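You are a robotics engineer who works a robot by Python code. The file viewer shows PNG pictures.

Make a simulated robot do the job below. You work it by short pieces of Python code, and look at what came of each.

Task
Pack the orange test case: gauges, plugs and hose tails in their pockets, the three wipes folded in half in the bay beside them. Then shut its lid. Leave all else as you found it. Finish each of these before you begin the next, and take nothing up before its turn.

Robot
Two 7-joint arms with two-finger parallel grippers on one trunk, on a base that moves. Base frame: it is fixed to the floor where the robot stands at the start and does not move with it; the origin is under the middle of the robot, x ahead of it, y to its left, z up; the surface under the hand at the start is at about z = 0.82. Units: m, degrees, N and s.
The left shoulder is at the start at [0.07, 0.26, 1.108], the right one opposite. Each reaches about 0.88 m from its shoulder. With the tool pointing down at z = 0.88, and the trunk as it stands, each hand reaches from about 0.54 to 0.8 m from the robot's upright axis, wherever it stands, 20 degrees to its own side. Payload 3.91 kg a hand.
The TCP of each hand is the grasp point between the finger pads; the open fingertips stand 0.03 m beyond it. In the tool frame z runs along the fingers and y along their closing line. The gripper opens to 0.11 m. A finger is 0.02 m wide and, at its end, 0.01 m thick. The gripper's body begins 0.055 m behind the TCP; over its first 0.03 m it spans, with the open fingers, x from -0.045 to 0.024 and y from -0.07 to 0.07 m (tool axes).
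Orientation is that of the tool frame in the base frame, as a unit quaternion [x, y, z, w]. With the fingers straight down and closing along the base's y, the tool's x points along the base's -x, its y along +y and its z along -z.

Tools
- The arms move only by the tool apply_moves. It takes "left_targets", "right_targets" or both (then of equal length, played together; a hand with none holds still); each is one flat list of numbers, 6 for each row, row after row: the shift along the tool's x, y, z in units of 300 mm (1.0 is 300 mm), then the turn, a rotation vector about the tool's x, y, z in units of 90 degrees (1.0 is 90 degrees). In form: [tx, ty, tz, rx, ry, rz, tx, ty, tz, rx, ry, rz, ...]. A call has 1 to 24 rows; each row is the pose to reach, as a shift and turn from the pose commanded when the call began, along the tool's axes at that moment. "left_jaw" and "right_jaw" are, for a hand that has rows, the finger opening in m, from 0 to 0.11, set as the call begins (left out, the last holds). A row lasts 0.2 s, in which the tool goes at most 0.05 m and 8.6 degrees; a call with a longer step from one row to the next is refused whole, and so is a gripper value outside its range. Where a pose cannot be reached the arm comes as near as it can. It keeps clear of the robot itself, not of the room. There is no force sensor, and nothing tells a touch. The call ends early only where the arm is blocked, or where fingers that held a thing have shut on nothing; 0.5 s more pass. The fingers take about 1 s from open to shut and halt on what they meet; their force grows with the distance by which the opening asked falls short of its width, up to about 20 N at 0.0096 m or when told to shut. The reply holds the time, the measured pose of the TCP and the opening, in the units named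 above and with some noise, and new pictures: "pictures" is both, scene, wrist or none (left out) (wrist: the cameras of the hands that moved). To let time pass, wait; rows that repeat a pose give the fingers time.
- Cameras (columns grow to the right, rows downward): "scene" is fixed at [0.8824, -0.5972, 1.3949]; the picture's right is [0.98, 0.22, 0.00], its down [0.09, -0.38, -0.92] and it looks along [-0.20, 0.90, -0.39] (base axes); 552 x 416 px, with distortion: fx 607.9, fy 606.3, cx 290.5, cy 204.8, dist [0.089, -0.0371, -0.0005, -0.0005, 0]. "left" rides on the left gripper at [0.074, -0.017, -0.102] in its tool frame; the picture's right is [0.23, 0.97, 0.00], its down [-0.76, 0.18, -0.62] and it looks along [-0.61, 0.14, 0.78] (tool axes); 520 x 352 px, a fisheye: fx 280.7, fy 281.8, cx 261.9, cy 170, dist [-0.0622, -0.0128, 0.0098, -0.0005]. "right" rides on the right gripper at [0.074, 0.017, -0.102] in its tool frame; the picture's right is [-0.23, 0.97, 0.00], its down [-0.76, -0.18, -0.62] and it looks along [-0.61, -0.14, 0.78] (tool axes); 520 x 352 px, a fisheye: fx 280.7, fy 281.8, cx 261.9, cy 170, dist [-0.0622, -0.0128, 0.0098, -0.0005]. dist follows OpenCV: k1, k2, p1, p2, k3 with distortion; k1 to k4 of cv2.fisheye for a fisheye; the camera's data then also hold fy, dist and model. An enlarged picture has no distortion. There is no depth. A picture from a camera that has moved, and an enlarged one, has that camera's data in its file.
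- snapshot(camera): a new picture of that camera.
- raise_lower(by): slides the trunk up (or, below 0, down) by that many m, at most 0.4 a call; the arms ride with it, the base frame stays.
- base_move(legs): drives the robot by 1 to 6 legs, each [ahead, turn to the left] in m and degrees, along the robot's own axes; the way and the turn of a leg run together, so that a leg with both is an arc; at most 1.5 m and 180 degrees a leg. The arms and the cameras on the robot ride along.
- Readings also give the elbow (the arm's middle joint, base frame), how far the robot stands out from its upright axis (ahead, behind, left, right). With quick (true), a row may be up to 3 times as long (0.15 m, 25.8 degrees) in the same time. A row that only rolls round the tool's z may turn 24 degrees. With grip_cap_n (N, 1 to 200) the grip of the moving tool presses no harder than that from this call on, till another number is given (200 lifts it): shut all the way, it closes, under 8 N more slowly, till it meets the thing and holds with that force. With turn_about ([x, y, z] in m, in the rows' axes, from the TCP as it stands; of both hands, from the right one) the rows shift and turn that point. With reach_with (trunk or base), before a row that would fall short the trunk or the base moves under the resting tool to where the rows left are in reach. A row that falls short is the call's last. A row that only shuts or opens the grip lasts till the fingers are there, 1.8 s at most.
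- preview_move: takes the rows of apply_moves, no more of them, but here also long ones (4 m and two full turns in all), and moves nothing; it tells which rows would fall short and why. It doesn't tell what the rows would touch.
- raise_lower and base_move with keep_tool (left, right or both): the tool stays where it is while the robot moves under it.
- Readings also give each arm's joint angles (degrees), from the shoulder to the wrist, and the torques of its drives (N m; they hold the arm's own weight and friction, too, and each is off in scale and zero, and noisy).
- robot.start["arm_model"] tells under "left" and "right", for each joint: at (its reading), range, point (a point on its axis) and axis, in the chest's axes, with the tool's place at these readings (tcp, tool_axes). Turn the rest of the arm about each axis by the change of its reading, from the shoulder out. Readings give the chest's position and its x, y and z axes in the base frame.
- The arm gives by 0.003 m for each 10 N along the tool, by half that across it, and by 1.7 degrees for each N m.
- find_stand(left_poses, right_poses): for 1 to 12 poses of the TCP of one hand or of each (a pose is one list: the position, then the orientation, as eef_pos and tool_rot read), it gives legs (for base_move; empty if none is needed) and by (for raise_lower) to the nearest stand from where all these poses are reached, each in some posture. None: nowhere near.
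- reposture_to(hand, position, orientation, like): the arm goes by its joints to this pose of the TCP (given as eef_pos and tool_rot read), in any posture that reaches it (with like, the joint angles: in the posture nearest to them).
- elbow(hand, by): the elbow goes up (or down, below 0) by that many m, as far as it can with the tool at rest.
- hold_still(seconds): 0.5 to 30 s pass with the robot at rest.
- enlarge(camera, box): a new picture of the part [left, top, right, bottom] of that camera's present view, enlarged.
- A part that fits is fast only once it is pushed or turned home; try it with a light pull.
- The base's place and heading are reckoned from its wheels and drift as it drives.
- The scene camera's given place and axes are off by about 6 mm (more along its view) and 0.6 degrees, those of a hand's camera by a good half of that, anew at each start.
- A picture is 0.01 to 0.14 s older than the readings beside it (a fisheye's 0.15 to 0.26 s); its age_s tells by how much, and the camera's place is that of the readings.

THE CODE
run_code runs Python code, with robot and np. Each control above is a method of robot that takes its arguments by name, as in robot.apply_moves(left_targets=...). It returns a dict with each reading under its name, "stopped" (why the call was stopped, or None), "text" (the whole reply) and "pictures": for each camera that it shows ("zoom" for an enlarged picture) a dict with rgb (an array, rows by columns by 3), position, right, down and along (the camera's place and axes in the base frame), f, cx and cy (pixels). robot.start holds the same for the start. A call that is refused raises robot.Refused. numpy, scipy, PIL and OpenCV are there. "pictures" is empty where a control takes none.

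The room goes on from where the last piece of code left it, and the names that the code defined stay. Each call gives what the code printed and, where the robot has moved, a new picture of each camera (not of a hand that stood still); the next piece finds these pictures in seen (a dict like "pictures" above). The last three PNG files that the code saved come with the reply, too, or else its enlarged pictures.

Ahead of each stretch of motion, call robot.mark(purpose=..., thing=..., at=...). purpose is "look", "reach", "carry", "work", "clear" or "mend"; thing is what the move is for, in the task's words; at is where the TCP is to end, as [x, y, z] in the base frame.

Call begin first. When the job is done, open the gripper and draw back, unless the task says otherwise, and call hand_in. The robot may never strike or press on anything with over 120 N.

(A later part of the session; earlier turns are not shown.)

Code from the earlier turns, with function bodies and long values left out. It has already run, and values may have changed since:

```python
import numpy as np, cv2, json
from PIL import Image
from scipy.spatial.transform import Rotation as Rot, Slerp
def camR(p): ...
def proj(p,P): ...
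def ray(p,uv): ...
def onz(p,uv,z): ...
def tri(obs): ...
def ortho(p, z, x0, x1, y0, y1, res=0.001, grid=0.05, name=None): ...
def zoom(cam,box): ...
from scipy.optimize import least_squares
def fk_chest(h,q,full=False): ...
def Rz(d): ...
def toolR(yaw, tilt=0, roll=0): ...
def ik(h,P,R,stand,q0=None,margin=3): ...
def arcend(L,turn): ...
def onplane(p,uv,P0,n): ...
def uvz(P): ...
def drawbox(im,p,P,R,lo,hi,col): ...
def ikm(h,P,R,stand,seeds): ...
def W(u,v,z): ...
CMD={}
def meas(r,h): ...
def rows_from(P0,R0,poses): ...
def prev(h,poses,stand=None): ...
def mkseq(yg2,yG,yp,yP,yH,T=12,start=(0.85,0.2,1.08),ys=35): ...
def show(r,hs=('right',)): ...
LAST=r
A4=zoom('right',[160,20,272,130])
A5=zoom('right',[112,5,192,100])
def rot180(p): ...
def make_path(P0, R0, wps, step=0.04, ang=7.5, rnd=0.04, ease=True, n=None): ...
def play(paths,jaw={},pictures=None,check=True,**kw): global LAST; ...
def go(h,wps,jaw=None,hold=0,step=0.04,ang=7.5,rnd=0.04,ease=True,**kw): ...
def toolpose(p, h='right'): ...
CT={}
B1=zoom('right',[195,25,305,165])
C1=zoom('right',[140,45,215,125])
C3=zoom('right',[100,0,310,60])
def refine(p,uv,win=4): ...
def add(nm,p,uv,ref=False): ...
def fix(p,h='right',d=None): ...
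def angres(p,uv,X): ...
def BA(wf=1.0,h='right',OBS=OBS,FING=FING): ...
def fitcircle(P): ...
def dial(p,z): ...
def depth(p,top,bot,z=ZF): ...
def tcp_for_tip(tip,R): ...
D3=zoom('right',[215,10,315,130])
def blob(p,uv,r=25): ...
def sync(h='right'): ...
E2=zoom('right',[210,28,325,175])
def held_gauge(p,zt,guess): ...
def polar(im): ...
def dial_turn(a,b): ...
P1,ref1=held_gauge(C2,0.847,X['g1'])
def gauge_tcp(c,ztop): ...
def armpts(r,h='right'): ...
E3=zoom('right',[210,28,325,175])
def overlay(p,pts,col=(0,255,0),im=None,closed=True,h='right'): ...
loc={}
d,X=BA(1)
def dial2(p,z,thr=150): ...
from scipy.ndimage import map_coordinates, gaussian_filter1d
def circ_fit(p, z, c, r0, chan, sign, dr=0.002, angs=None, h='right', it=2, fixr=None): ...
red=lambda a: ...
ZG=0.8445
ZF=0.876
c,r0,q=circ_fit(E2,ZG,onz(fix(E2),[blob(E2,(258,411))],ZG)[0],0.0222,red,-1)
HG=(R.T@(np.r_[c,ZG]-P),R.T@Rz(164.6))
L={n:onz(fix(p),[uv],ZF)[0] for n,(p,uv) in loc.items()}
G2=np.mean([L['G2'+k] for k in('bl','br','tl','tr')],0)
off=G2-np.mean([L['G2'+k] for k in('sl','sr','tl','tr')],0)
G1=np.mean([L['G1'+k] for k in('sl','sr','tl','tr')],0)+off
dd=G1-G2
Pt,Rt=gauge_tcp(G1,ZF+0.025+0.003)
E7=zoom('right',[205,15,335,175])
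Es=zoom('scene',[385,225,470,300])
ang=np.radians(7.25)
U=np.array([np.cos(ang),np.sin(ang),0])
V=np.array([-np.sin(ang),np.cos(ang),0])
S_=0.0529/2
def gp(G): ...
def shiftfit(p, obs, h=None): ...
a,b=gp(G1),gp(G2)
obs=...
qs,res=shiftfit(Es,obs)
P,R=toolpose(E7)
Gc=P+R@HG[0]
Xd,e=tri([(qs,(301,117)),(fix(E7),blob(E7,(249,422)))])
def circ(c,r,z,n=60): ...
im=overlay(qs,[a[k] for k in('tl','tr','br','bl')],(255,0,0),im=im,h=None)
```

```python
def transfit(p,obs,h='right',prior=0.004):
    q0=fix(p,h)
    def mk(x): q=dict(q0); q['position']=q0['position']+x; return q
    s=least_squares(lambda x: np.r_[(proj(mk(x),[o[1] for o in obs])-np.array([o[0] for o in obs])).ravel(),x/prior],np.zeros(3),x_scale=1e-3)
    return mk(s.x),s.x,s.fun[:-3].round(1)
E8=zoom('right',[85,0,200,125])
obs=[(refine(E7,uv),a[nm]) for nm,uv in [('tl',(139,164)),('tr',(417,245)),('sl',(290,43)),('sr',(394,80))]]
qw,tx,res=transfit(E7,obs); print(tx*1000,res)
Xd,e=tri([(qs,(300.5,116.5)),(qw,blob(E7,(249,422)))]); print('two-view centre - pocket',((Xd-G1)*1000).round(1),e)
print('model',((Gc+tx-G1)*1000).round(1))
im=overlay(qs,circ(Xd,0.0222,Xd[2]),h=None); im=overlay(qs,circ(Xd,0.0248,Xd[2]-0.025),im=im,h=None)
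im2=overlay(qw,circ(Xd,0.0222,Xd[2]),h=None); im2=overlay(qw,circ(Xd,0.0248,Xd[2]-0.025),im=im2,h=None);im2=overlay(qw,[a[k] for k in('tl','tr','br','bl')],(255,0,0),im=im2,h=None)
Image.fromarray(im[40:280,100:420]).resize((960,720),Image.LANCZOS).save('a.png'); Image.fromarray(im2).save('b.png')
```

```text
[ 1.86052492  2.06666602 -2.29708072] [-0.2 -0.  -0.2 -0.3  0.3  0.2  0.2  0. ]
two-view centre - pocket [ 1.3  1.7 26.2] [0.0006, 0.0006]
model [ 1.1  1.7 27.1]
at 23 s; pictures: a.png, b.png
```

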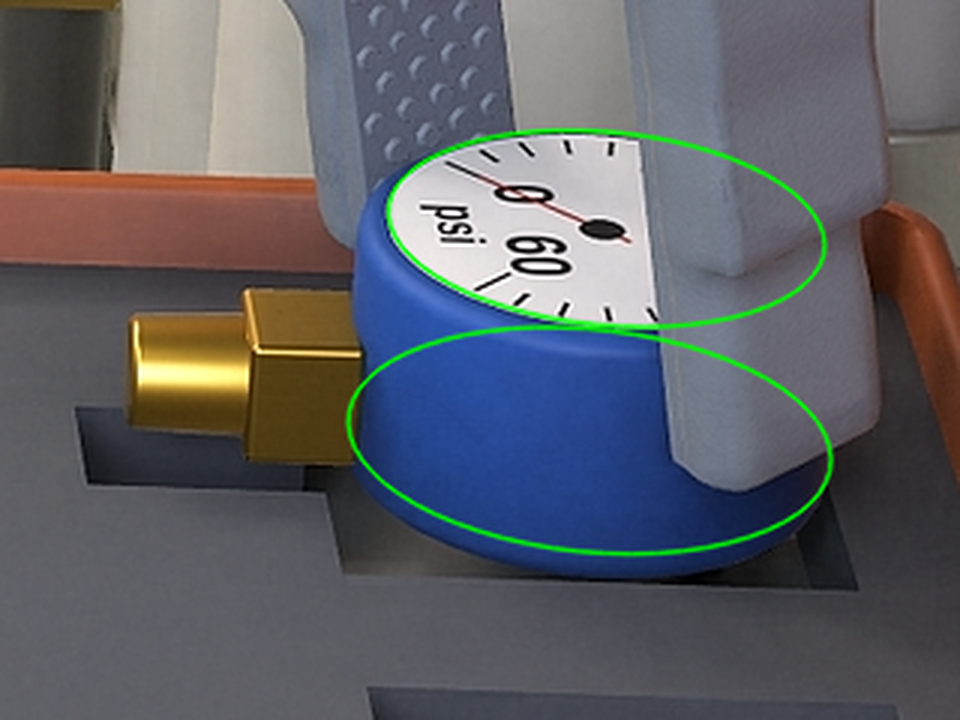

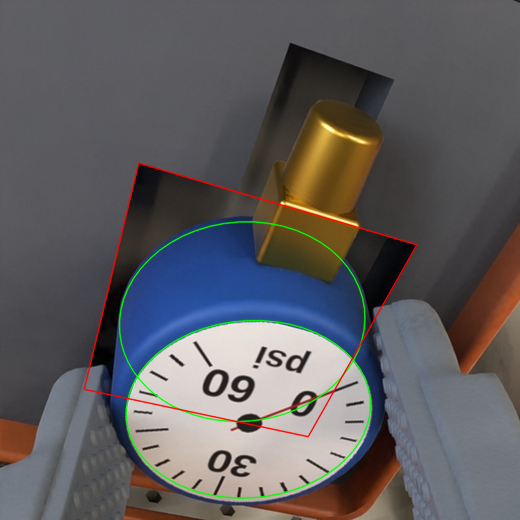

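```python
E9=zoom('right',[205,15,335,175]); print(E9['position'],E7['position'],E9['along'],E7['along'],E9['age_s'],E7['age_s'],E3['age_s'],E3['position'],E3['along'])
print([(np.round(refine(E9,uv),1),np.round(refine(E7,uv),1)) for uv in [(139,164),(417,245),(290,43),(394,80)]])
print(LAST['chest position'],LAST['chest axes'],LAST['right_joint torques'],LAST['right_joint angles'])
Pk,Rk=fk_chest('right',LAST['right_joint angles']); A=np.array(LAST['chest axes']).T; print(A@Pk+LAST['chest position'],LAST['right_eef_pos'])
Es2=zoom('scene',[385,225,470,300]); print(np.abs(Es2['rgb'].astype(int)-Es['rgb']).mean()); Image.fromarray(np.hstack([E9['rgb'],E8['rgb']])).save('a.png')
```

```text
[0.8147 0.3212 1.0101] [0.8147 0.3212 1.0101] [ 0.6829  0.355  -0.6384] [ 0.6829  0.355  -0.6384] 0.199 0.199 0.185 [0.8123 0.3206 1.0221] [ 0.6849  0.3468 -0.6408]
[(array([138.5, 162.7], dtype=float32), array([138.5, 162.6], dtype=float32)), (array([416.6, 244.6], dtype=float32), array([416.6, 244.6], dtype=float32)), (array([289.7,  42.4], dtype=float32), array([289.7,  42.4], dtype=float32)), (array([393.7,  79.4], dtype=float32), array([393.7,  79.5], dtype=float32))]
[0.2715, 0.0419, 1.3962] [[0.7091, 0.7051, 0.001], [-0.7051, 0.7091, 0.0], [-0.0007, -0.0007, 1.0]] [30.78, 1.02, 5.5, 0.77, 0.35, 0.11, -0.17] [74.6, 11.1, -108.3, 44.3, -55.8, -4.4, 132.9]
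[0.89892195 0.36571218 0.92715507] [0.8992, 0.3654, 0.9266]
1.1586252736940883
at 23 s; pictures: a.png
```

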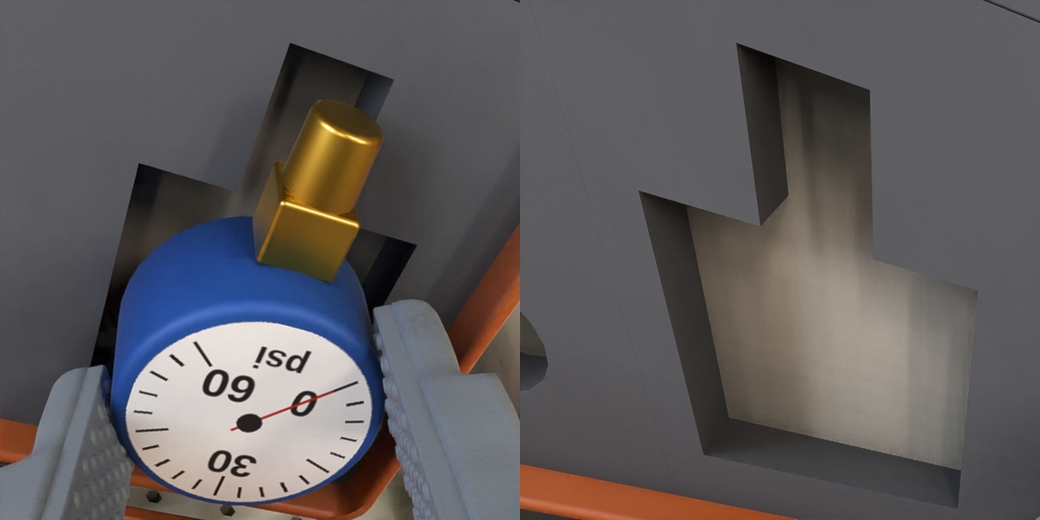

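```python
CT['right']=(np.array([0.074,0.017,-0.1013]),CT['right'][1])
for i in range(3):
    r=robot.hold_still(seconds=0.7); LAST=r
    E9=zoom('right',[205,15,335,175])
    obs=[(refine(E9,uv,6),a[nm]) for nm,uv in [('tl',(139,163)),('tr',(417,245)),('sl',(290,43)),('sr',(394,80))]]
    qw,tx,res=transfit(E9,obs); print(r['right_eef_pos'],r['chest position'],E9['along'],np.round(obs[0][0],1),(tx*1000).round(1),qw['position'].round(4),res)
Image.fromarray(E9['rgb']).save('a.png')
```

```text
[0.8992, 0.3654, 0.9266] [0.2719, 0.0423, 1.3961] [ 0.6823  0.3548 -0.6391] [139.1 163.5] [ 1.9  1.9 -2.5] [0.8205 0.3231 1.0042] [-0.1 -0.1 -0.2 -0.1  0.3  0.2  0.  -0. ]
[0.8992, 0.3654, 0.9266] [0.2719, 0.0424, 1.3961] [ 0.6824  0.3545 -0.6392] [139.3 163.5] [ 1.8  1.9 -2.5] [0.8205 0.3231 1.0043] [-0.1 -0.1 -0.2 -0.1  0.2  0.2  0.1 -0.1]
[0.8992, 0.3654, 0.9266] [0.2719, 0.0424, 1.3961] [ 0.6825  0.3543 -0.6392] [139.3 163.6] [ 1.8  2.  -2.5] [0.8205 0.3232 1.0042] [-0.1 -0.2 -0.2 -0.1  0.3  0.2  0.  -0. ]
at 25 s; pictures: scene, a.png
```

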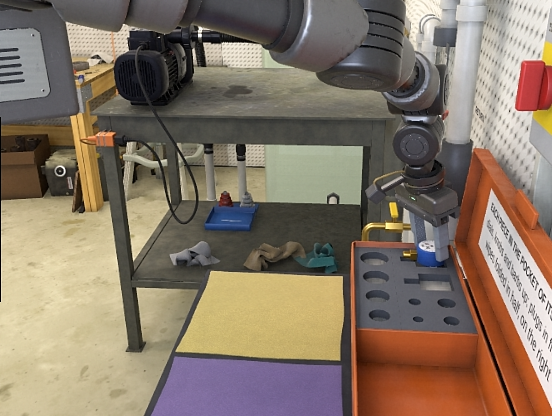

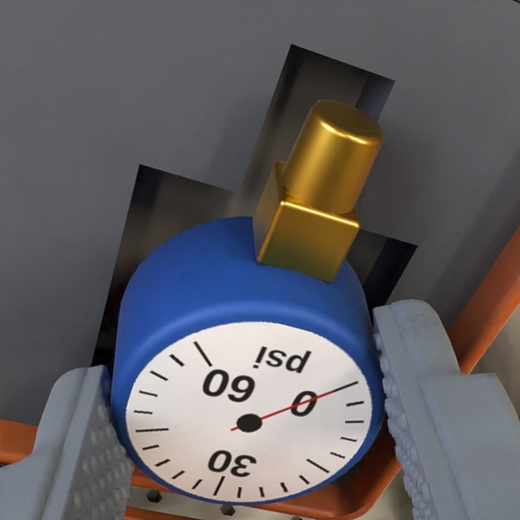

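```python
def settle(h='right',s=0.5):
    global LAST
    LAST=robot.hold_still(seconds=s); return sync(h)
sync(); P0,R0=CMD['right']; print(P0)
dxy=np.array([-0.0012,-0.0017,0])
robot.mark(purpose='carry',thing='gauge',at=(P0+dxy-[0,0,0.012]).tolist())
r=play({'right':[(P0+dxy+[0,0,-0.0005],R0),(P0+dxy+[0,0,-0.005],R0),(P0+dxy+[0,0,-0.009],R0),(P0+dxy+[0,0,-0.012],R0)]})
LAST=robot.hold_still(seconds=0.5); print(LAST['right_eef_pos'],LAST['right_joint torques'])
E10=zoom('right',[205,15,335,175]); Es=zoom('scene',[385,225,470,300])
Image.fromarray(E10['rgb']).save('a.png'); Image.fromarray(Es['rgb']).save('b.png')
```

```text
[0.89894809 0.36547905 0.92657835]
right t 26.6 pos [0.8989 0.364  0.9146] err mm [1.2 0.2 0. ] deg [-0.08  0.16  0.02] w 0.0484 q [73, 10, -108, 42, -55, -4, 132] stop None
[0.8989, 0.364, 0.9146] [31.76, 0.4, 4.69, 0.65, 0.23, 0.14, -0.14]
at 27 s; pictures: scene, right, a.png, b.png
```

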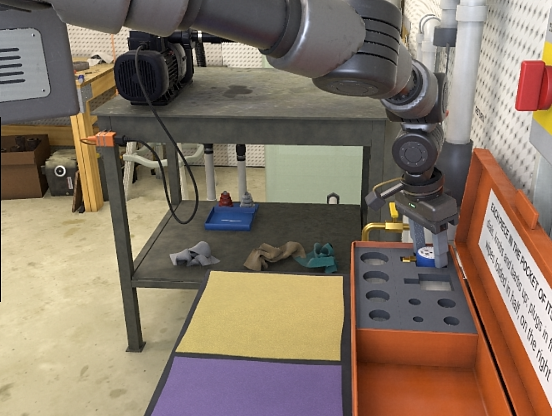

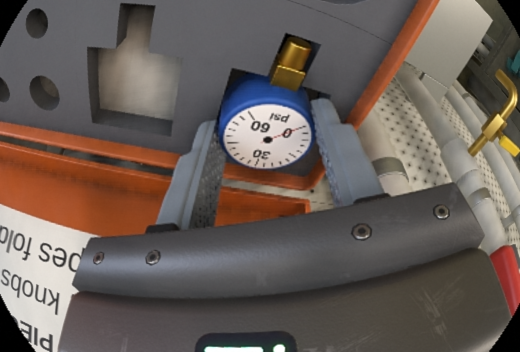

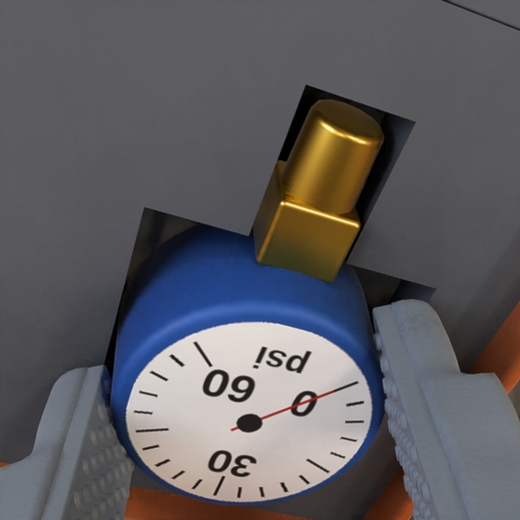

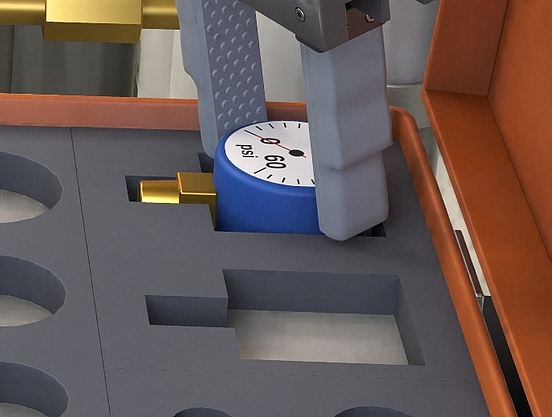

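```python
H1=zoom('right',[80,0,195,140]); H2=zoom('right',[0,0,90,120])
sync(); P0,R0=CMD['right']
robot.mark(purpose='clear',thing='gauge',at=(P0+[0,0,0.04]).tolist())
r=play({'right':[(P0,R0)]},{'right':0.058})
Rg1=toolR(40,12); g1=np.array([1.0245,-0.2003,0.845-0.009]); Pg1=tcp_for_tip(g1,Rg1)
robot.mark(purpose='reach',thing='gauge',at=Pg1.tolist())
r=go('right',[(P0+[-0.003,-0.002,0.055],R0),(W(0.06,-0.30,0.975),toolR(39,12)),(W(0.085,-0.58,0.97),Rg1),(Pg1+[-0.004,-0.002,0.075],Rg1),(Pg1+[0,0,0.03],Rg1)],jaw=0.062,rnd=0.045)
settle()
D4=zoom('right',[210,20,320,150]); D5=zoom('right',[0,0,260,120])
Image.fromarray(np.hstack([D4['rgb'],D5['rgb']])).save('a.png'); Image.fromarray(np.hstack([H1['rgb'],H2['rgb']])).save('b.png')
```

```text
right t 27.6 pos [0.8984 0.3641 0.9138] err mm [-0.2  0.1 -0.8] deg [-0.03  0.15  0.16] w 0.0582 q [73, 10, -108, 42, -55, -4, 132] stop None
right t 32.1 pos [ 1.0218 -0.2037  0.8917] err mm [ 2.1  0.6 -3.6] deg [ 0.42  0.31 -0.09] w 0.0624 q [62, 76, -118, 69, -24, 10, 97] stop None
at 33 s; pictures: scene, right, a.png, b.png
```

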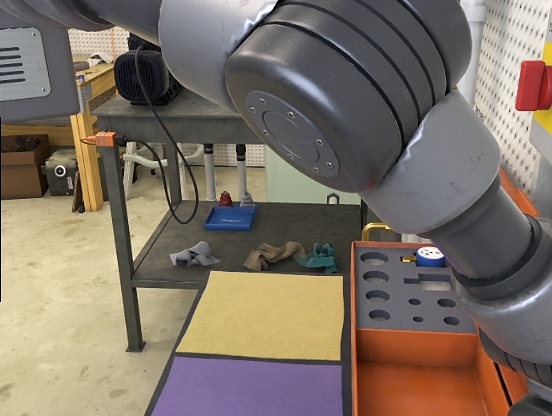

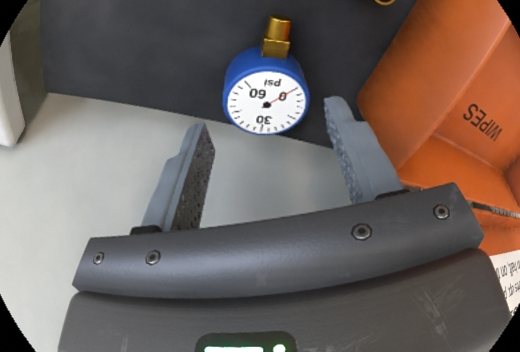

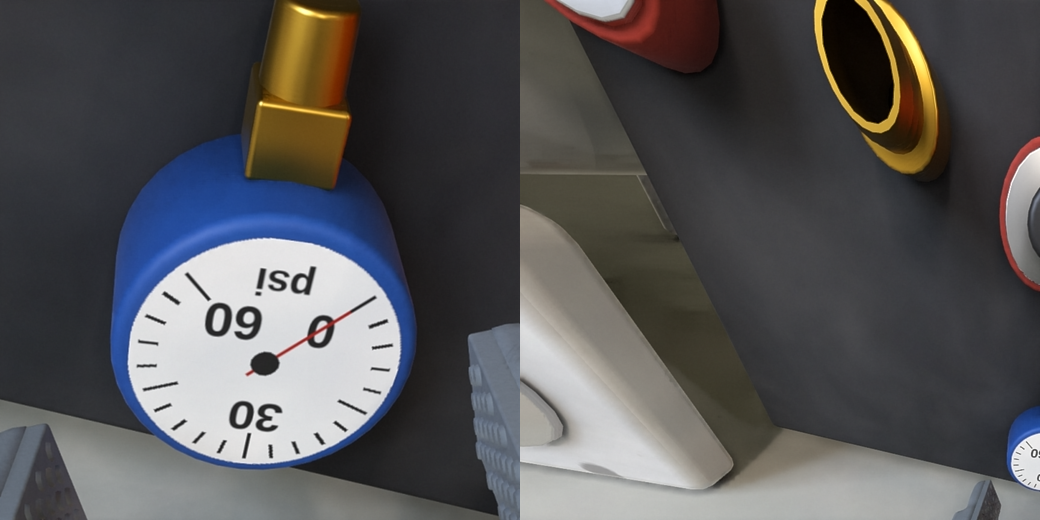

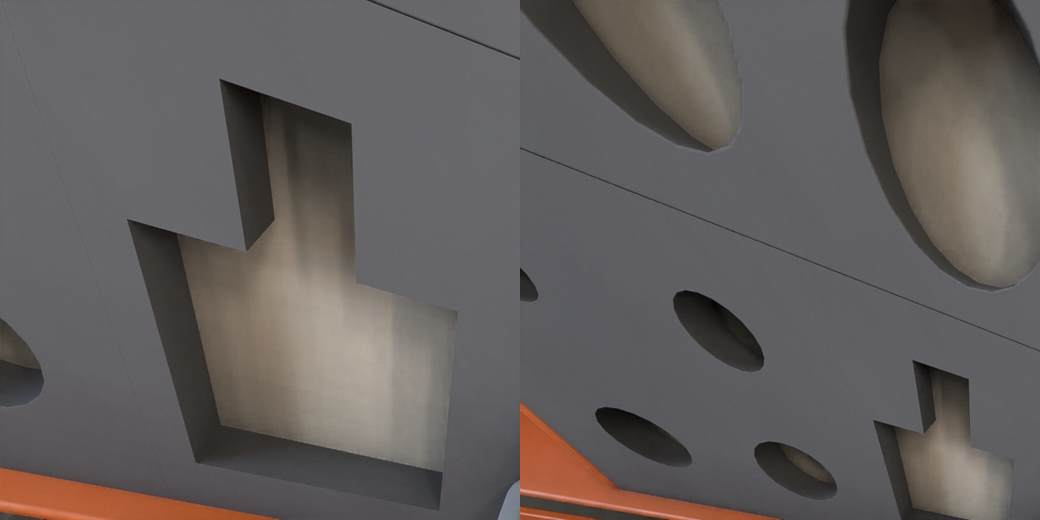

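```python
print(CMD['right'][0],Pg1+[0,0,0.03],LAST['chest position'])
def circ_depth(p,z,c,rtrue,chan,sign,**kw):
    c,r0,q=circ_fit(p,z,c,rtrue,chan,sign,**kw); o=fix(p)['position']; P=np.r_[c,z]; return o+(P-o)*rtrue/r0,r0,q
c0=onz(fix(D4),[blob(D4,(264,363))],0.845)[0]
gc,r0,q=circ_depth(D4,0.845,c0,0.02225,red,-1); print(gc,r0,q,c0)
Pg1=tcp_for_tip(gc-[0,0,0.009],Rg1); print(Pg1)
robot.mark(purpose='reach',thing='gauge',at=Pg1.tolist())
r=go('right',[(Pg1,Rg1)],step=0.02)
r=play({'right':[CMD['right']]},{'right':0.0})
sync()
E11=zoom('right',[210,28,325,175])
c0=onz(fix(E11),[blob(E11,(258,411))],gc[2])[0]
gc2,r0,q=circ_depth(E11,gc[2],c0,0.02225,red,-1); print(gc2,r0,q)
Pc,rr=held_gauge(E11,0.847,gc2); t=dial_turn(ref1,rr); print('turn',t)
P,R=toolpose(E11); HG=(R.T@(gc2-P),R.T@Rz(197.8+t)); print(HG[0])
```

```text
[ 1.02157216 -0.20370914  0.89196102] [ 1.01972191 -0.20430929  0.89534443] [0.2728, 0.0428, 1.3969]
[ 1.02515512 -0.19900362  0.84494767] 0.02224085266243376 1.0 [ 1.02512446 -0.19894701  0.845     ]
[ 1.02037703 -0.20301291  0.8652921 ]
right t 33.7 pos [ 1.0207 -0.2031  0.8654] err mm [ 0.3 -0.1  0.1] deg [-0.21  0.19  0.43] w 0.0624 q [58, 73, -118, 65, -20, 11, 98] stop None
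right t 34.9 pos [ 1.0202 -0.2034  0.8651] err mm [-0.2 -0.4 -0.2] deg [ 0.07 -0.21  0.36] w 0.0484 q [57, 73, -117, 65, -19, 10, 98] stop None
[ 1.02505252 -0.19944497  0.84474263] 0.022204431790444724 1.0
turn -0.25
[-0.0019949  -0.00037442  0.02113426]
at 35 s; pictures: scene, right, 166_zoom.png
```

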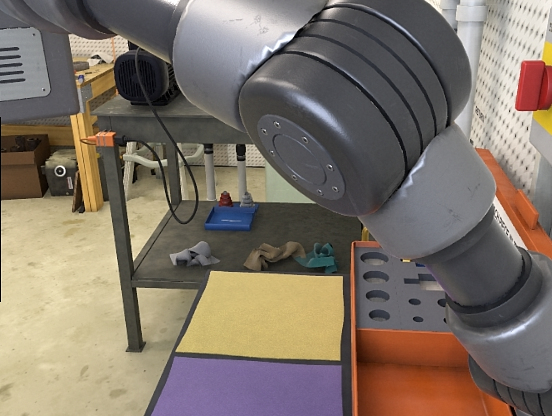

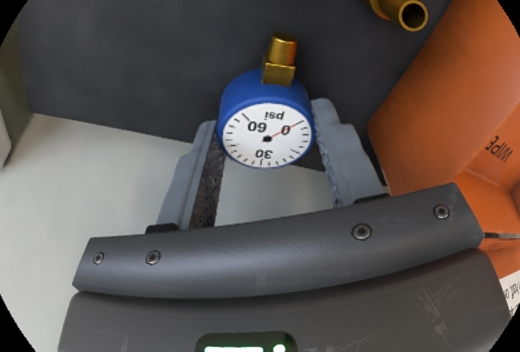

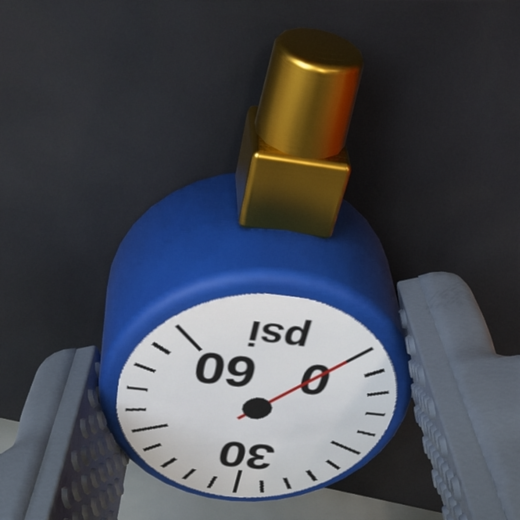

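```python
def sync(h='right',g=0.35):
    p=robot.snapshot(camera=h)['pictures'][h]; P,R=toolpose(p,h); u_,_,vt=np.linalg.svd(R); R=u_@vt; Rc=CMD[h][1]
    CMD[h]=(P,Rot.from_rotvec(g*Rot.from_matrix(R@Rc.T).as_rotvec()).as_matrix()@Rc); return p
ZF=0.8785
for z in (0.878,0.8785,0.879):
    L2={n:onz(fix(H1),[refine(H1,uv)],z)[0] for n,uv in dict(tl=(127,219),tr=(458,311),bl=(195,462),br=(440,510),sl=(220,79),sr=(352,123)).items()}
    print(z,np.mean([L2[k] for k in('tl','tr','bl','br')],0).round(4),[np.linalg.norm(L2[i]-L2[j]).round(5) for i,j in(('tl','tr'),('bl','br'),('tl','bl'),('tr','br'))])
L2={n:onz(fix(H1),[refine(H1,uv)],ZF)[0] for n,uv in dict(tl=(127,219),tr=(458,311),bl=(195,462),br=(440,510),sl=(220,79),sr=(352,123)).items()}
G2=np.mean([L2[k] for k in('tl','tr','bl','br')],0)
def gauge_tcp(c,ztop):
    Rt=Rz(187.3)@HG[1].T; return np.array([c[0],c[1],ztop])-Rt@HG[0],Rt
Pt,Rt=gauge_tcp(G2,ZF+0.0145)
robot.mark(purpose='carry',thing='gauge',at=Pt.tolist())
P0=CMD['right'][0]
r=go('right',[(P0+[-0.004,-0.002,0.085],Rg1),(W(0.085,-0.56,0.975),Rg1),(W(0.06,-0.35,0.98),toolR(34,12)),(Pt+[-0.01,-0.025,0.06],Rt),(Pt+[0,0,0.026],Rt)],rnd=0.045)
settle()
E12=zoom('right',[205,5,335,175]); Es=zoom('scene',[385,235,470,310])
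Image.fromarray(E12['rgb']).save('a.png'); Image.fromarray(Es['rgb']).save('b.png')
```

```text
0.878 [0.9147 0.2922 0.878 ] [np.float64(0.05326), np.float64(0.0531), np.float64(0.05328), np.float64(0.05334)]
0.8785 [0.9143 0.2923 0.8785] [np.float64(0.05303), np.float64(0.05287), np.float64(0.05305), np.float64(0.05311)]
0.879 [0.9139 0.2925 0.879 ] [np.float64(0.0528), np.float64(0.05265), np.float64(0.05283), np.float64(0.05288)]
right t 39.1 pos [0.9097 0.2901 0.937 ] err mm [ 1.1  0.6 -2.2] deg [-0.38  0.    0.14] w 0.0484 q [76, 25, -106, 66, -59, -14, 146] stop None
at 40 s; pictures: scene, right, a.png, b.png
```

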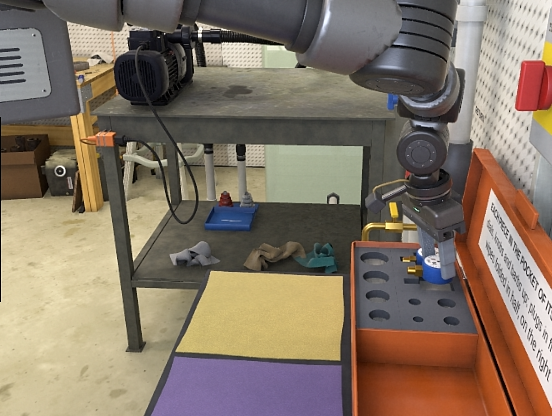

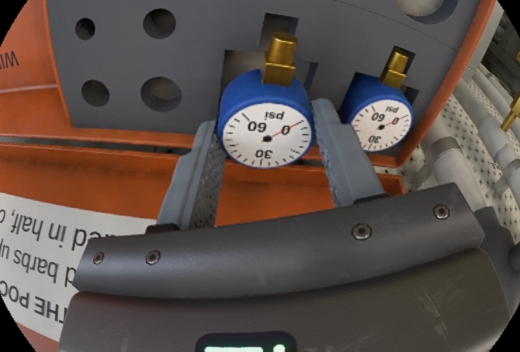

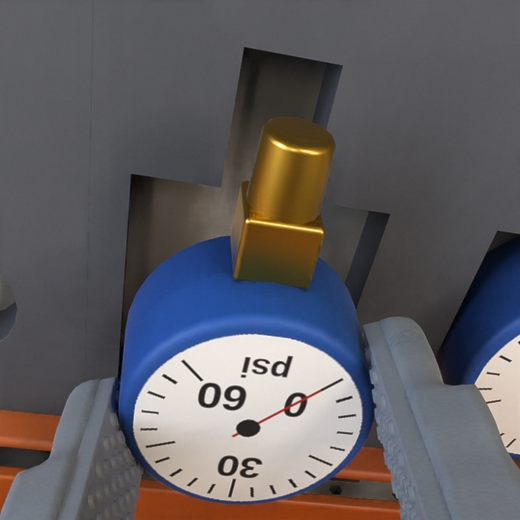

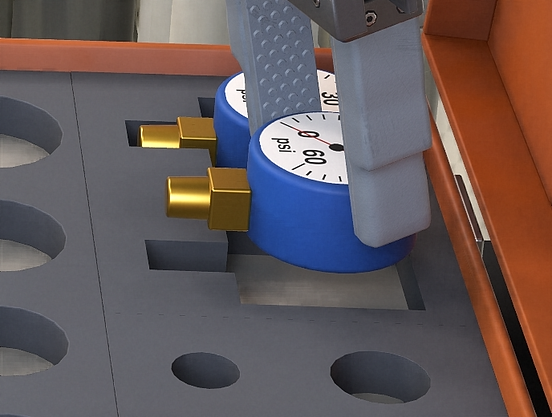

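```python
obs=[(refine(E12,uv),L2[nm]) for nm,uv in [('tl',(131,174)),('tr',(390,213)),('sl',(244,47)),('sr',(343,65))]]
qw,tx,res=transfit(E12,obs); print((tx*1000).round(1),res)
P,R=toolpose(E12); Gc=P+R@HG[0]; print('model',((Gc+tx-G2)*1000).round(1), 'yaw',np.degrees(np.arctan2(*(R@HG[1])[1::-1,0]))%360)
qs2=dict(Es); qs2['right'],qs2['down'],qs2['along']=qs['right'],qs['down'],qs['along']
obs=[(refine(Es,uv),L2[nm]) for nm,uv in [('bl',(426,310)),('tl',(239,303)),('sr',(145,240)),('sl',(147,269))]]
qs,res=shiftfit(Es,obs); print(res)
b=blob(E12,(247,428)); print(np.round(b,1),proj(fix(E12),Gc).round(1))
Xd,e=tri([(qs,(338,147)),(qw,b)]); print('two-view',((Xd-G2)*1000).round(1),e)
H3=zoom('right',[60,0,200,125]); H4=zoom('right',[120,0,420,40])
Image.fromarray(np.hstack([H3['rgb'],H4['rgb']])).save('a.png')
```

```text
[-0.1 -0.3  0.3] [-0.1 -0.   0.2 -0.2 -0.1  0.2 -0.   0. ]
model [ 1.   0.2 38.6] yaw 187.33386491979505
[ 2.9  0.  -0.5  1.3 -0.9 -1.3 -1.6  0. ]
[247.8 427.7] [[247.5 427.7]]
two-view [ 1.6  0.3 37.6] [0.0003, 0.0003]
at 40 s; pictures: a.png
```

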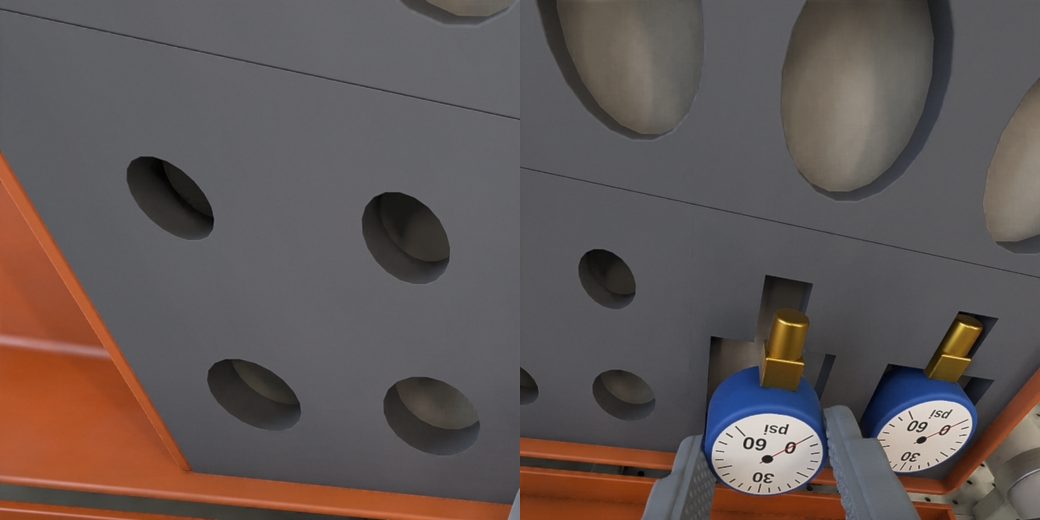

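```python
P0,R0=CMD['right']; dxy=np.array([-0.0013,-0.0003,0])
robot.mark(purpose='carry',thing='gauge',at=(P0+dxy-[0,0,0.0235]).tolist())
r=play({'right':[(P0+dxy+[0,0,-z],R0) for z in (0.005,0.012,0.019,0.0235)]})
settle()
E13=zoom('right',[205,5,335,175]); Es=zoom('scene',[385,235,470,310])
Image.fromarray(np.hstack([E13['rgb'][:417],Es['rgb']])).save('a.png')
grey=lambda a:a.mean(2)
PK={}
for nm,p,uv,r0 in [('T1',H3,(170,198),0.008),('T2',H3,(406,238),0.010),('T3',H3,(254,395),0.012),('T4',H3,(432,415),0.0143)]:
    c,rr_,q=circ_fit(p,ZF,onz(fix(p),[uv],ZF)[0],r0,grey,1,dr=0.0012); PK[nm]=(c,rr_); print(nm,c.round(4),round(rr_*2,4),q)
for nm,p,uv,r0 in [('T1',B1,(204,324.5),0.008),('T2',B1,(335.5,362.5),0.010),('T3',B1,(170,430),0.012),('T4',B1,(291.5,461.5),0.0143),('P1',B1,(272.5,174),0.0165),('P2',B1,(434,228),0.0195),('P1',A5,(237,156),0.0165),('P2',A5,(380,223),0.0195),('P3',A4,(241,149),0.0225),('P4',A4,(404,225),0.0255)]:
    c,rr_,q=circ_fit(p,ZF,onz(fix(p),[uv],ZF)[0],r0,grey,0,dr=0.001); print(nm,c.round(4),round(rr_*2,4),q)
    if p is A4 or p is A5: PK[nm]=(c,rr_)
for nm,uv in dict(big=(463,103),small=(194,52),large=(89,269),med=(354,298),tb=(245,286),tt=(330,186),ts=(50,38),tm=(468,311)).items():
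    print(nm,[onz(fix(C3),[uv],z)[0].round(4).tolist() for z in (0.862,0.868)])
```

```text
right t 40.6 pos [0.9084 0.2894 0.9138] err mm [ 0.1 -0.3  0.3] deg [-0.24  0.02  0.13] w 0.0484 q [73, 24, -106, 63, -56, -14, 144] stop None
T1 [0.8884 0.1764] 0.0154 1.0
T2 [0.8822 0.2244] 0.019 1.0
T3 [0.9364 0.1825] 0.023 0.9666666666666667
T4 [0.9302 0.2305] 0.0273 0.9888888888888889
T1 [0.8879 0.177 ] 0.0153 0.9888888888888889
T2 [0.8818 0.2247] 0.0189 1.0
T3 [0.9357 0.1831] 0.0228 0.9666666666666667
T4 [0.9295 0.2308] 0.0273 0.9333333333333333
P1 [0.8313 0.1757] 0.0315 1.0
P2 [0.8244 0.2293] 0.0374 0.9666666666666667
P1 [0.8312 0.1755] 0.0314 0.9777777777777777
P2 [0.8243 0.2293] 0.0374 0.9444444444444444
P3 [0.8166 0.2888] 0.0434 0.9444444444444444
P4 [0.8081 0.3543] 0.0493 0.9333333333333333
big [[0.8643, -0.2098, 0.862], [0.8637, -0.2106, 0.868]]
small [[0.8662, -0.3025, 0.862], [0.8656, -0.301, 0.868]]
large [[0.94, -0.3579, 0.862], [0.9376, -0.3551, 0.868]]
med [[0.9354, -0.2445, 0.862], [0.9331, -0.2444, 0.868]]
tb [[0.9373, -0.2928, 0.862], [0.935, -0.2916, 0.868]]
tt [[0.8956, -0.2565, 0.862], [0.8943, -0.2561, 0.868]]
ts [[0.8702, -0.3481, 0.862], [0.8695, -0.3455, 0.868]]
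tm [[0.9334, -0.1911, 0.862], [0.9312, -0.1923, 0.868]]
at 41 s; pictures: scene, right, a.png
```

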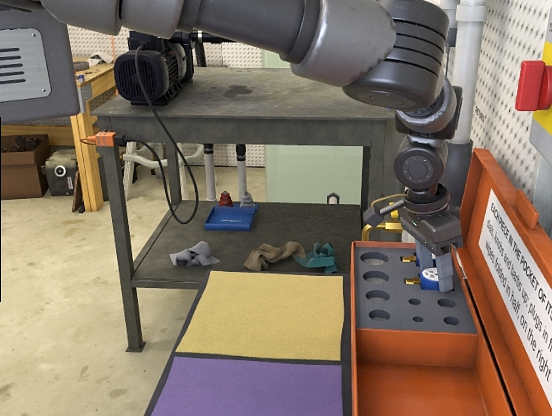

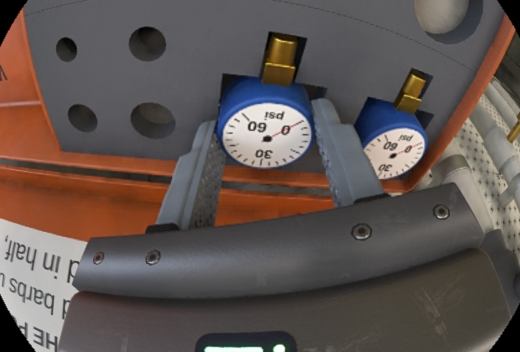

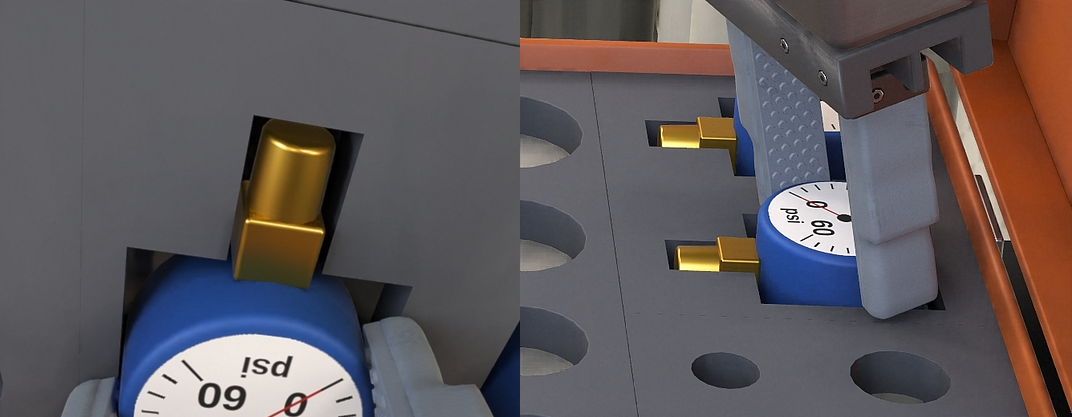

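```python
P0,R0=CMD['right']
robot.mark(purpose='clear',thing='gauge',at=(P0+[0,0,0.04]).tolist())
r=play({'right':[(P0,R0)]},{'right':0.058})
Rp=toolR(22,10); Pp=tcp_for_tip([0.8645,-0.2100,0.854],Rp)
robot.mark(purpose='reach',thing='plug',at=Pp.tolist())
r=go('right',[(P0+[-0.003,-0.002,0.055],R0),(W(0.05,-0.30,0.975),toolR(30,11)),(Pp+[-0.003,0.02,0.095],Rp),(Pp+[0,0,0.045],Rp)],rnd=0.045)
settle()
K1=zoom('right',[205,0,325,150]); K2=zoom('right',[0,0,240,200]); K3=zoom('right',[130,90,330,215])
Image.fromarray(np.hstack([K1['rgb'],K2['rgb']])).save('a.png'); Image.fromarray(K3['rgb']).save('b.png')
```

```text
right t 41.7 pos [0.9086 0.2891 0.914 ] err mm [ 0.5 -0.3  0.1] deg [-0.17  0.01  0.11] w 0.0582 q [73, 24, -106, 63, -56, -14, 144] stop None
right t 45.4 pos [ 0.8592 -0.2126  0.9292] err mm [-0.5 -0.6  0.7] deg [-0.14 -0.19 -0.14] w 0.0584 q [61, 94, -117, 110, -26, -20, 118] stop None
at 46 s; pictures: scene, right, a.png, b.png
```

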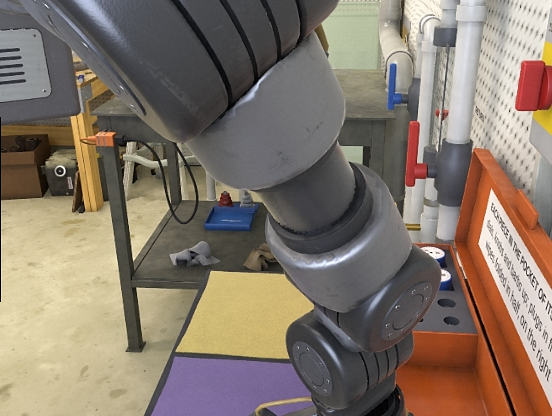

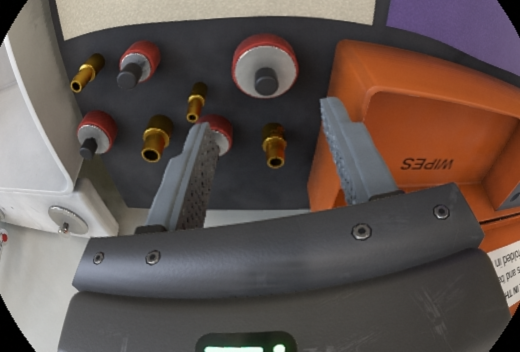

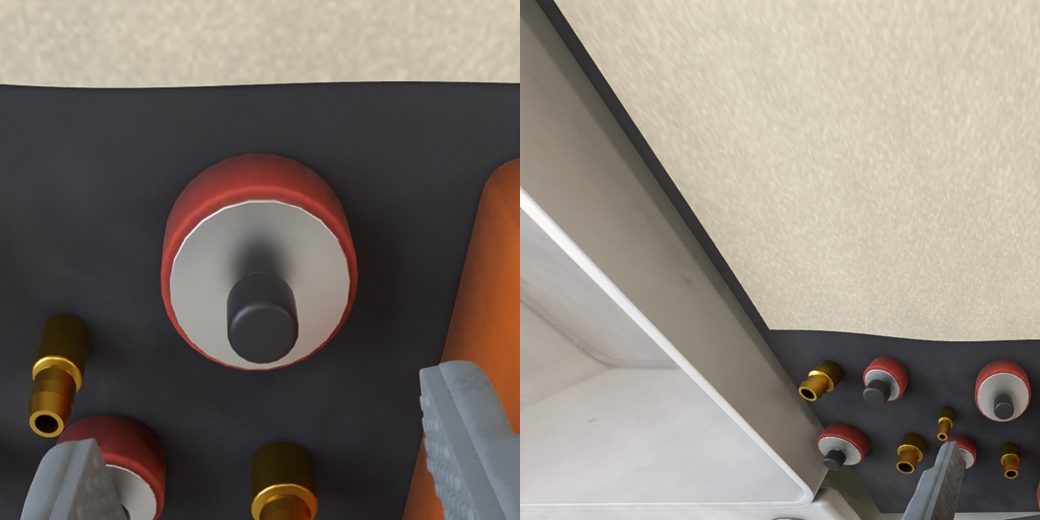

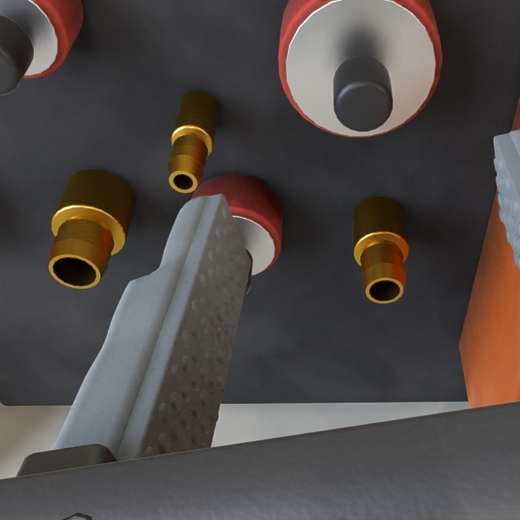

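```python
def edge_rows(p,cols,r0,r1):
    g=cv2.GaussianBlur(p['rgb'].mean(2),(0,0),1.0); out=[]
    for c in cols:
        d=np.gradient(g[r0:r1,c-2:c+3].mean(1)); k=d.argmax(); o=0.5*(d[k-1]-d[k+1])/(d[k-1]-2*d[k]+d[k+1]); out.append((c,r0+k+o))
    return out
e1=edge_rows(K3,[240,300,360,420,450],390,420); e2=edge_rows(D4,[10,40,70],385,440)+edge_rows(D4,[380,420,450],470,515)
for z in (0.816,0.818,0.820,0.822): print(z,(onz(fix(K3),e1,z)@U).round(4),(onz(fix(D4),e2,z)@U).round(4))
for nm,a_,b_ in [('tt',(330,186),(183,181)),('tm',(468,311),(384,290)),('tb',(245,286),(75,270)),('big knob',(463,103),(362,105))]: print(nm,tri([(fix(C3),a_),(fix(K3),b_)]))
K1=zoom('right',[225,25,305,105]); Image.fromarray(K1['rgb']).save('a.png')
```

```text
0.816 [1.0367 1.0368 1.0368 1.0368 1.0369] [1.0366 1.0366 1.0366 1.0367 1.0367 1.0367]
0.818 [1.0337 1.0338 1.0337 1.0338 1.0338] [1.0349 1.0349 1.0349 1.035  1.035  1.035 ]
0.82 [1.0306 1.0307 1.0307 1.0307 1.0307] [1.0332 1.0332 1.0332 1.0333 1.0333 1.0333]
0.822 [1.0276 1.0276 1.0276 1.0277 1.0277] [1.0315 1.0315 1.0315 1.0316 1.0316 1.0316]
tt (array([ 0.89735232, -0.2568987 ,  0.85530241]), [0.0002, 0.0002])
tm (array([ 0.93583987, -0.18946167,  0.85589322]), [0.0004, 0.0004])
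tb (array([ 0.94074632, -0.29433278,  0.85397399]), [0.0004, 0.0004])
big knob (array([ 0.8650443 , -0.20898671,  0.85601596]), [0.0002, 0.0002])
at 46 s; pictures: a.png
```

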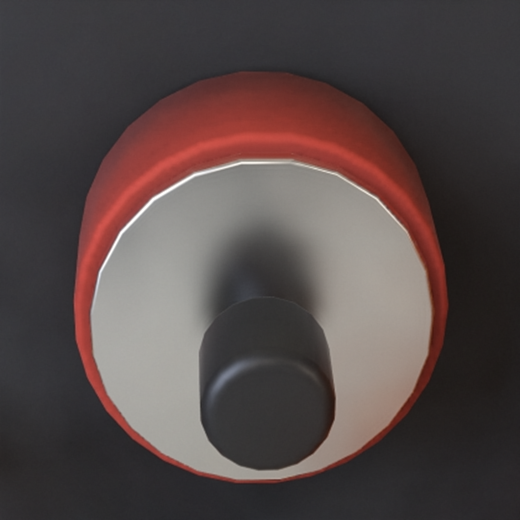

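```python
ZT=0.816
redness=lambda a:(a[:,:,0]-a[:,:,1])
grn=lambda a:a[:,:,1]
def prof_pts(c,prof,n=72):
    return np.vstack([circ(c,r_,z,n) for r_,z in prof])
def rprof(r,z0,z1,e):
    t=np.linspace(0,np.pi/2,4); return [(r-e+e*np.sin(a),z0+e-e*np.cos(a)) for a in t]+[(r-e+e*np.cos(a),z1-e+e*np.sin(a)) for a in t]
def sil(q,c,prof,dirs):
    uv=proj(q,prof_pts(c,prof,120)); return (uv@dirs.T).max(0)
DIRS=np.stack([np.cos(np.radians(np.arange(0,360,10))),np.sin(np.radians(np.arange(0,360,10)))],1)
def redhull(p,seed):
    a=p['rgb'].astype(float); m=((a[:,:,0]-a[:,:,1])>0.22*a[:,:,0]+3)&(a[:,:,0]>1.5*a[:,:,1])&(a[:,:,1]<1.35*a[:,:,2]+8)
    m=cv2.morphologyEx(m.astype(np.uint8),cv2.MORPH_OPEN,np.ones((2,2),np.uint8)); md=cv2.dilate(m,np.ones((5,5),np.uint8)); n,l=cv2.connectedComponents(md)
    ys,xs=np.nonzero(m); i=np.argmin((xs-seed[0])**2+(ys-seed[1])**2); k=l[ys[i],xs[i]]; s=l[ys,xs]==k
    return np.stack([xs[s],ys[s]],1)-0.0
q=fix(K1); hull=redhull(K1,(260,110)); sup=(hull@DIRS.T).max(0)
s=least_squares(lambda x: sil(q,x[:2],rprof(x[2],ZT,x[3],0.002),DIRS)-sup,[0.865,-0.209,0.023,0.836],x_scale=1e-3,loss='soft_l1'); print(s.x.round(4),np.abs(s.fun).mean())
cB=s.x[:2]
for z in (0.834,0.836,0.838): print('washer',z,circ_fit(K1,z,onz(q,[(262,320)],z)[0],0.0205,grn,-1,dr=0.0015))
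for z in (0.852,0.854,0.856): print('knob',z,onz(q,[(268,415)],z).round(4),np.linalg.norm(np.diff(onz(q,[(200,410),(336,410)],z),axis=0)))
im=overlay(K1,circ(cB,s.x[2],s.x[3]-0.002)); im=overlay(K1,circ(cB,s.x[2],ZT+0.002),im=im)
for z in (0.843,0.8545): im=overlay(K1,circ(cB,0.007,z),im=im)
Image.fromarray(im).save('a.png')
```

```text
[ 0.8662 -0.2082  0.0239  0.836 ] 0.36966542286669024
washer 0.834 (array([ 0.86656796, -0.2085672 ]), np.float64(0.02088735501247559), 0.34444444444444444)
washer 0.836 (array([ 0.86669359, -0.20833091]), np.float64(0.021623134303671028), 0.9888888888888889)
washer 0.838 (array([ 0.86562034, -0.20858674]), np.float64(0.021377086170785146), 0.9888888888888889)
knob 0.852 [[ 0.8684 -0.2079  0.852 ]] 0.016399744410170614
knob 0.854 [[ 0.8672 -0.2082  0.854 ]] 0.016195204012693774
knob 0.856 [[ 0.866  -0.2084  0.856 ]] 0.015990663615216963
at 46 s; pictures: a.png
```

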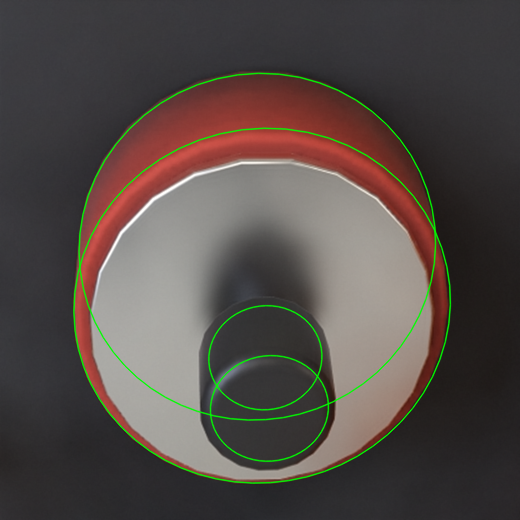

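```python
K4=zoom('right',[60,25,170,100]); K5=zoom('right',[65,95,185,175])
def fit_plug(p,c,R,zb=None,dirs=DIRS,fixR=False,Hh=0.020,seedz=0.006):
    zb=ZT if zb is None else zb; q=fix(p); o=q['position']; d=np.array(c[:2])-o[:2]; d/=np.linalg.norm(d)
    seed=proj(q,[c[0]-d[0]*R,c[1]-d[1]*R,zb+0.01])[0]; hull=redhull(p,seed); sup=(hull@dirs.T).max(0)
    s=least_squares(lambda x: sil(q,x[:2],rprof(R if fixR else x[2],zb,zb+Hh,0.002),dirs)-sup,[c[0],c[1],R],x_scale=1e-3,loss='cauchy')
    return s.x[:2],(R if fixR else s.x[2]),round(float(np.median(np.abs(s.fun))),2)
print('small',fit_plug(K4,(0.867,-0.303),0.015),'large',fit_plug(K5,(0.942,-0.359),0.021))
Pp=tcp_for_tip([cB[0],cB[1],ZT+0.026],Rp)
robot.mark(purpose='reach',thing='plug',at=Pp.tolist())
r=go('right',[(Pp,Rp)],step=0.022,jaw=0.034)
r=play({'right':[CMD['right']]},{'right':0.0})
sync()
K6=zoom('right',[205,55,325,190]); Image.fromarray(K6['rgb']).save('a.png')
```

```text
small (array([ 0.8682905 , -0.30434308]), np.float64(0.014871883981083507), 0.46) large (array([ 0.94484463, -0.36130367]), np.float64(0.020843249848807425), 0.48)
right t 47.2 pos [ 0.8607 -0.2096  0.8727] err mm [-0.7  0.6  1.2] deg [-0.03 -0.17 -0.13] w 0.0345 q [55, 85, -122, 102, -15, -19, 119] stop None
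right t 48.0 pos [ 0.8605 -0.2085  0.873 ] err mm [-0.9  1.7  1.5] deg [ 0.06 -0.04 -0.12] w 0.0139 q [55, 85, -122, 102, -15, -19, 119] stop None
at 48 s; pictures: scene, right, a.png
```

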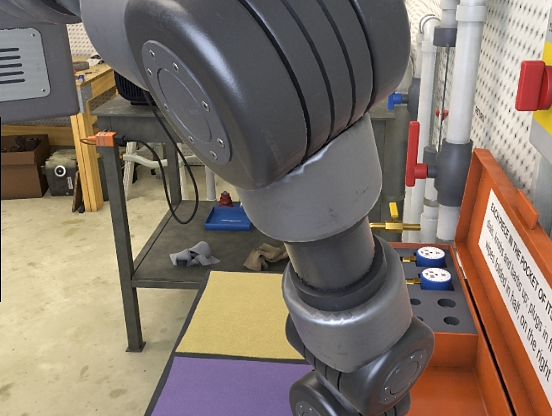

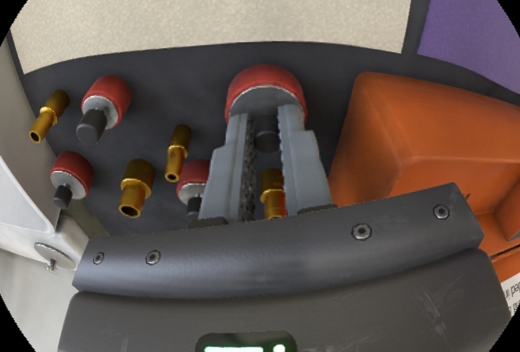

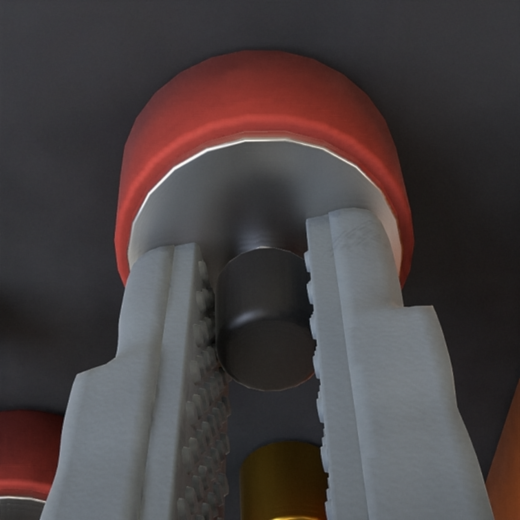

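```python
A_=np.radians(np.arange(180,361,6)); DF=np.stack([np.cos(A_),np.sin(A_)],1)
print(fit_plug(K6,cB,0.0239,dirs=DF),fit_plug(K6,cB,0.0239,dirs=DF,fixR=True))
def hold_plug(p,c,R):
    c,_,e=fit_plug(p,c,R,dirs=DF,fixR=True); P,Rt=toolpose(p); return (Rt.T@(np.r_[c,ZT]-P),Rt.T.copy())  # bottom centre and upright frame, in tool axes
HP=hold_plug(K6,cB,0.0239); print(HP[0]); Kheld=K6
def part_tcp(c,zb,dyaw):
    Rt=Rz(dyaw)@HP[1].T; return np.array([c[0],c[1],zb])-Rt@HP[0],Rt
cP=PK['P4'][0]+[0.0015,0.0005]
Pt,Rt=part_tcp(cP,ZF-0.0135,33)
robot.mark(purpose='carry',thing='plug',at=Pt.tolist())
P0=CMD['right'][0]
r=go('right',[(P0+[0,0,0.105],Rp),(W(0.035,-0.35,0.985),toolR(42,10)),(Pt+[0.002,-0.02,0.055],Rt),(Pt+[0,0,0.03],Rt)],rnd=0.04)
settle()
K7=zoom('right',[205,55,325,190]); K8=zoom('right',[130,10,330,170]); Es=zoom('scene',[340,215,425,290])
Image.fromarray(np.hstack([K7['rgb'],K8['rgb']])).save('a.png'); Image.fromarray(Es['rgb']).save('b.png')
```

```text
(array([ 0.86409167, -0.20650907]), np.float64(0.022262978872401994), 0.42) (array([ 0.86582979, -0.20712517]), 0.0239, 1.16)
[ 0.00445942 -0.00080718  0.05708434]
right t 52.1 pos [0.8071 0.3498 0.9497] err mm [ 1.4 -0.9 -2.3] deg [-0.24  0.19 -0.12] w 0.0137 q [75, 18, -102, 72, -63, -16, 133] stop None
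at 53 s; pictures: scene, right, a.png, b.png
```

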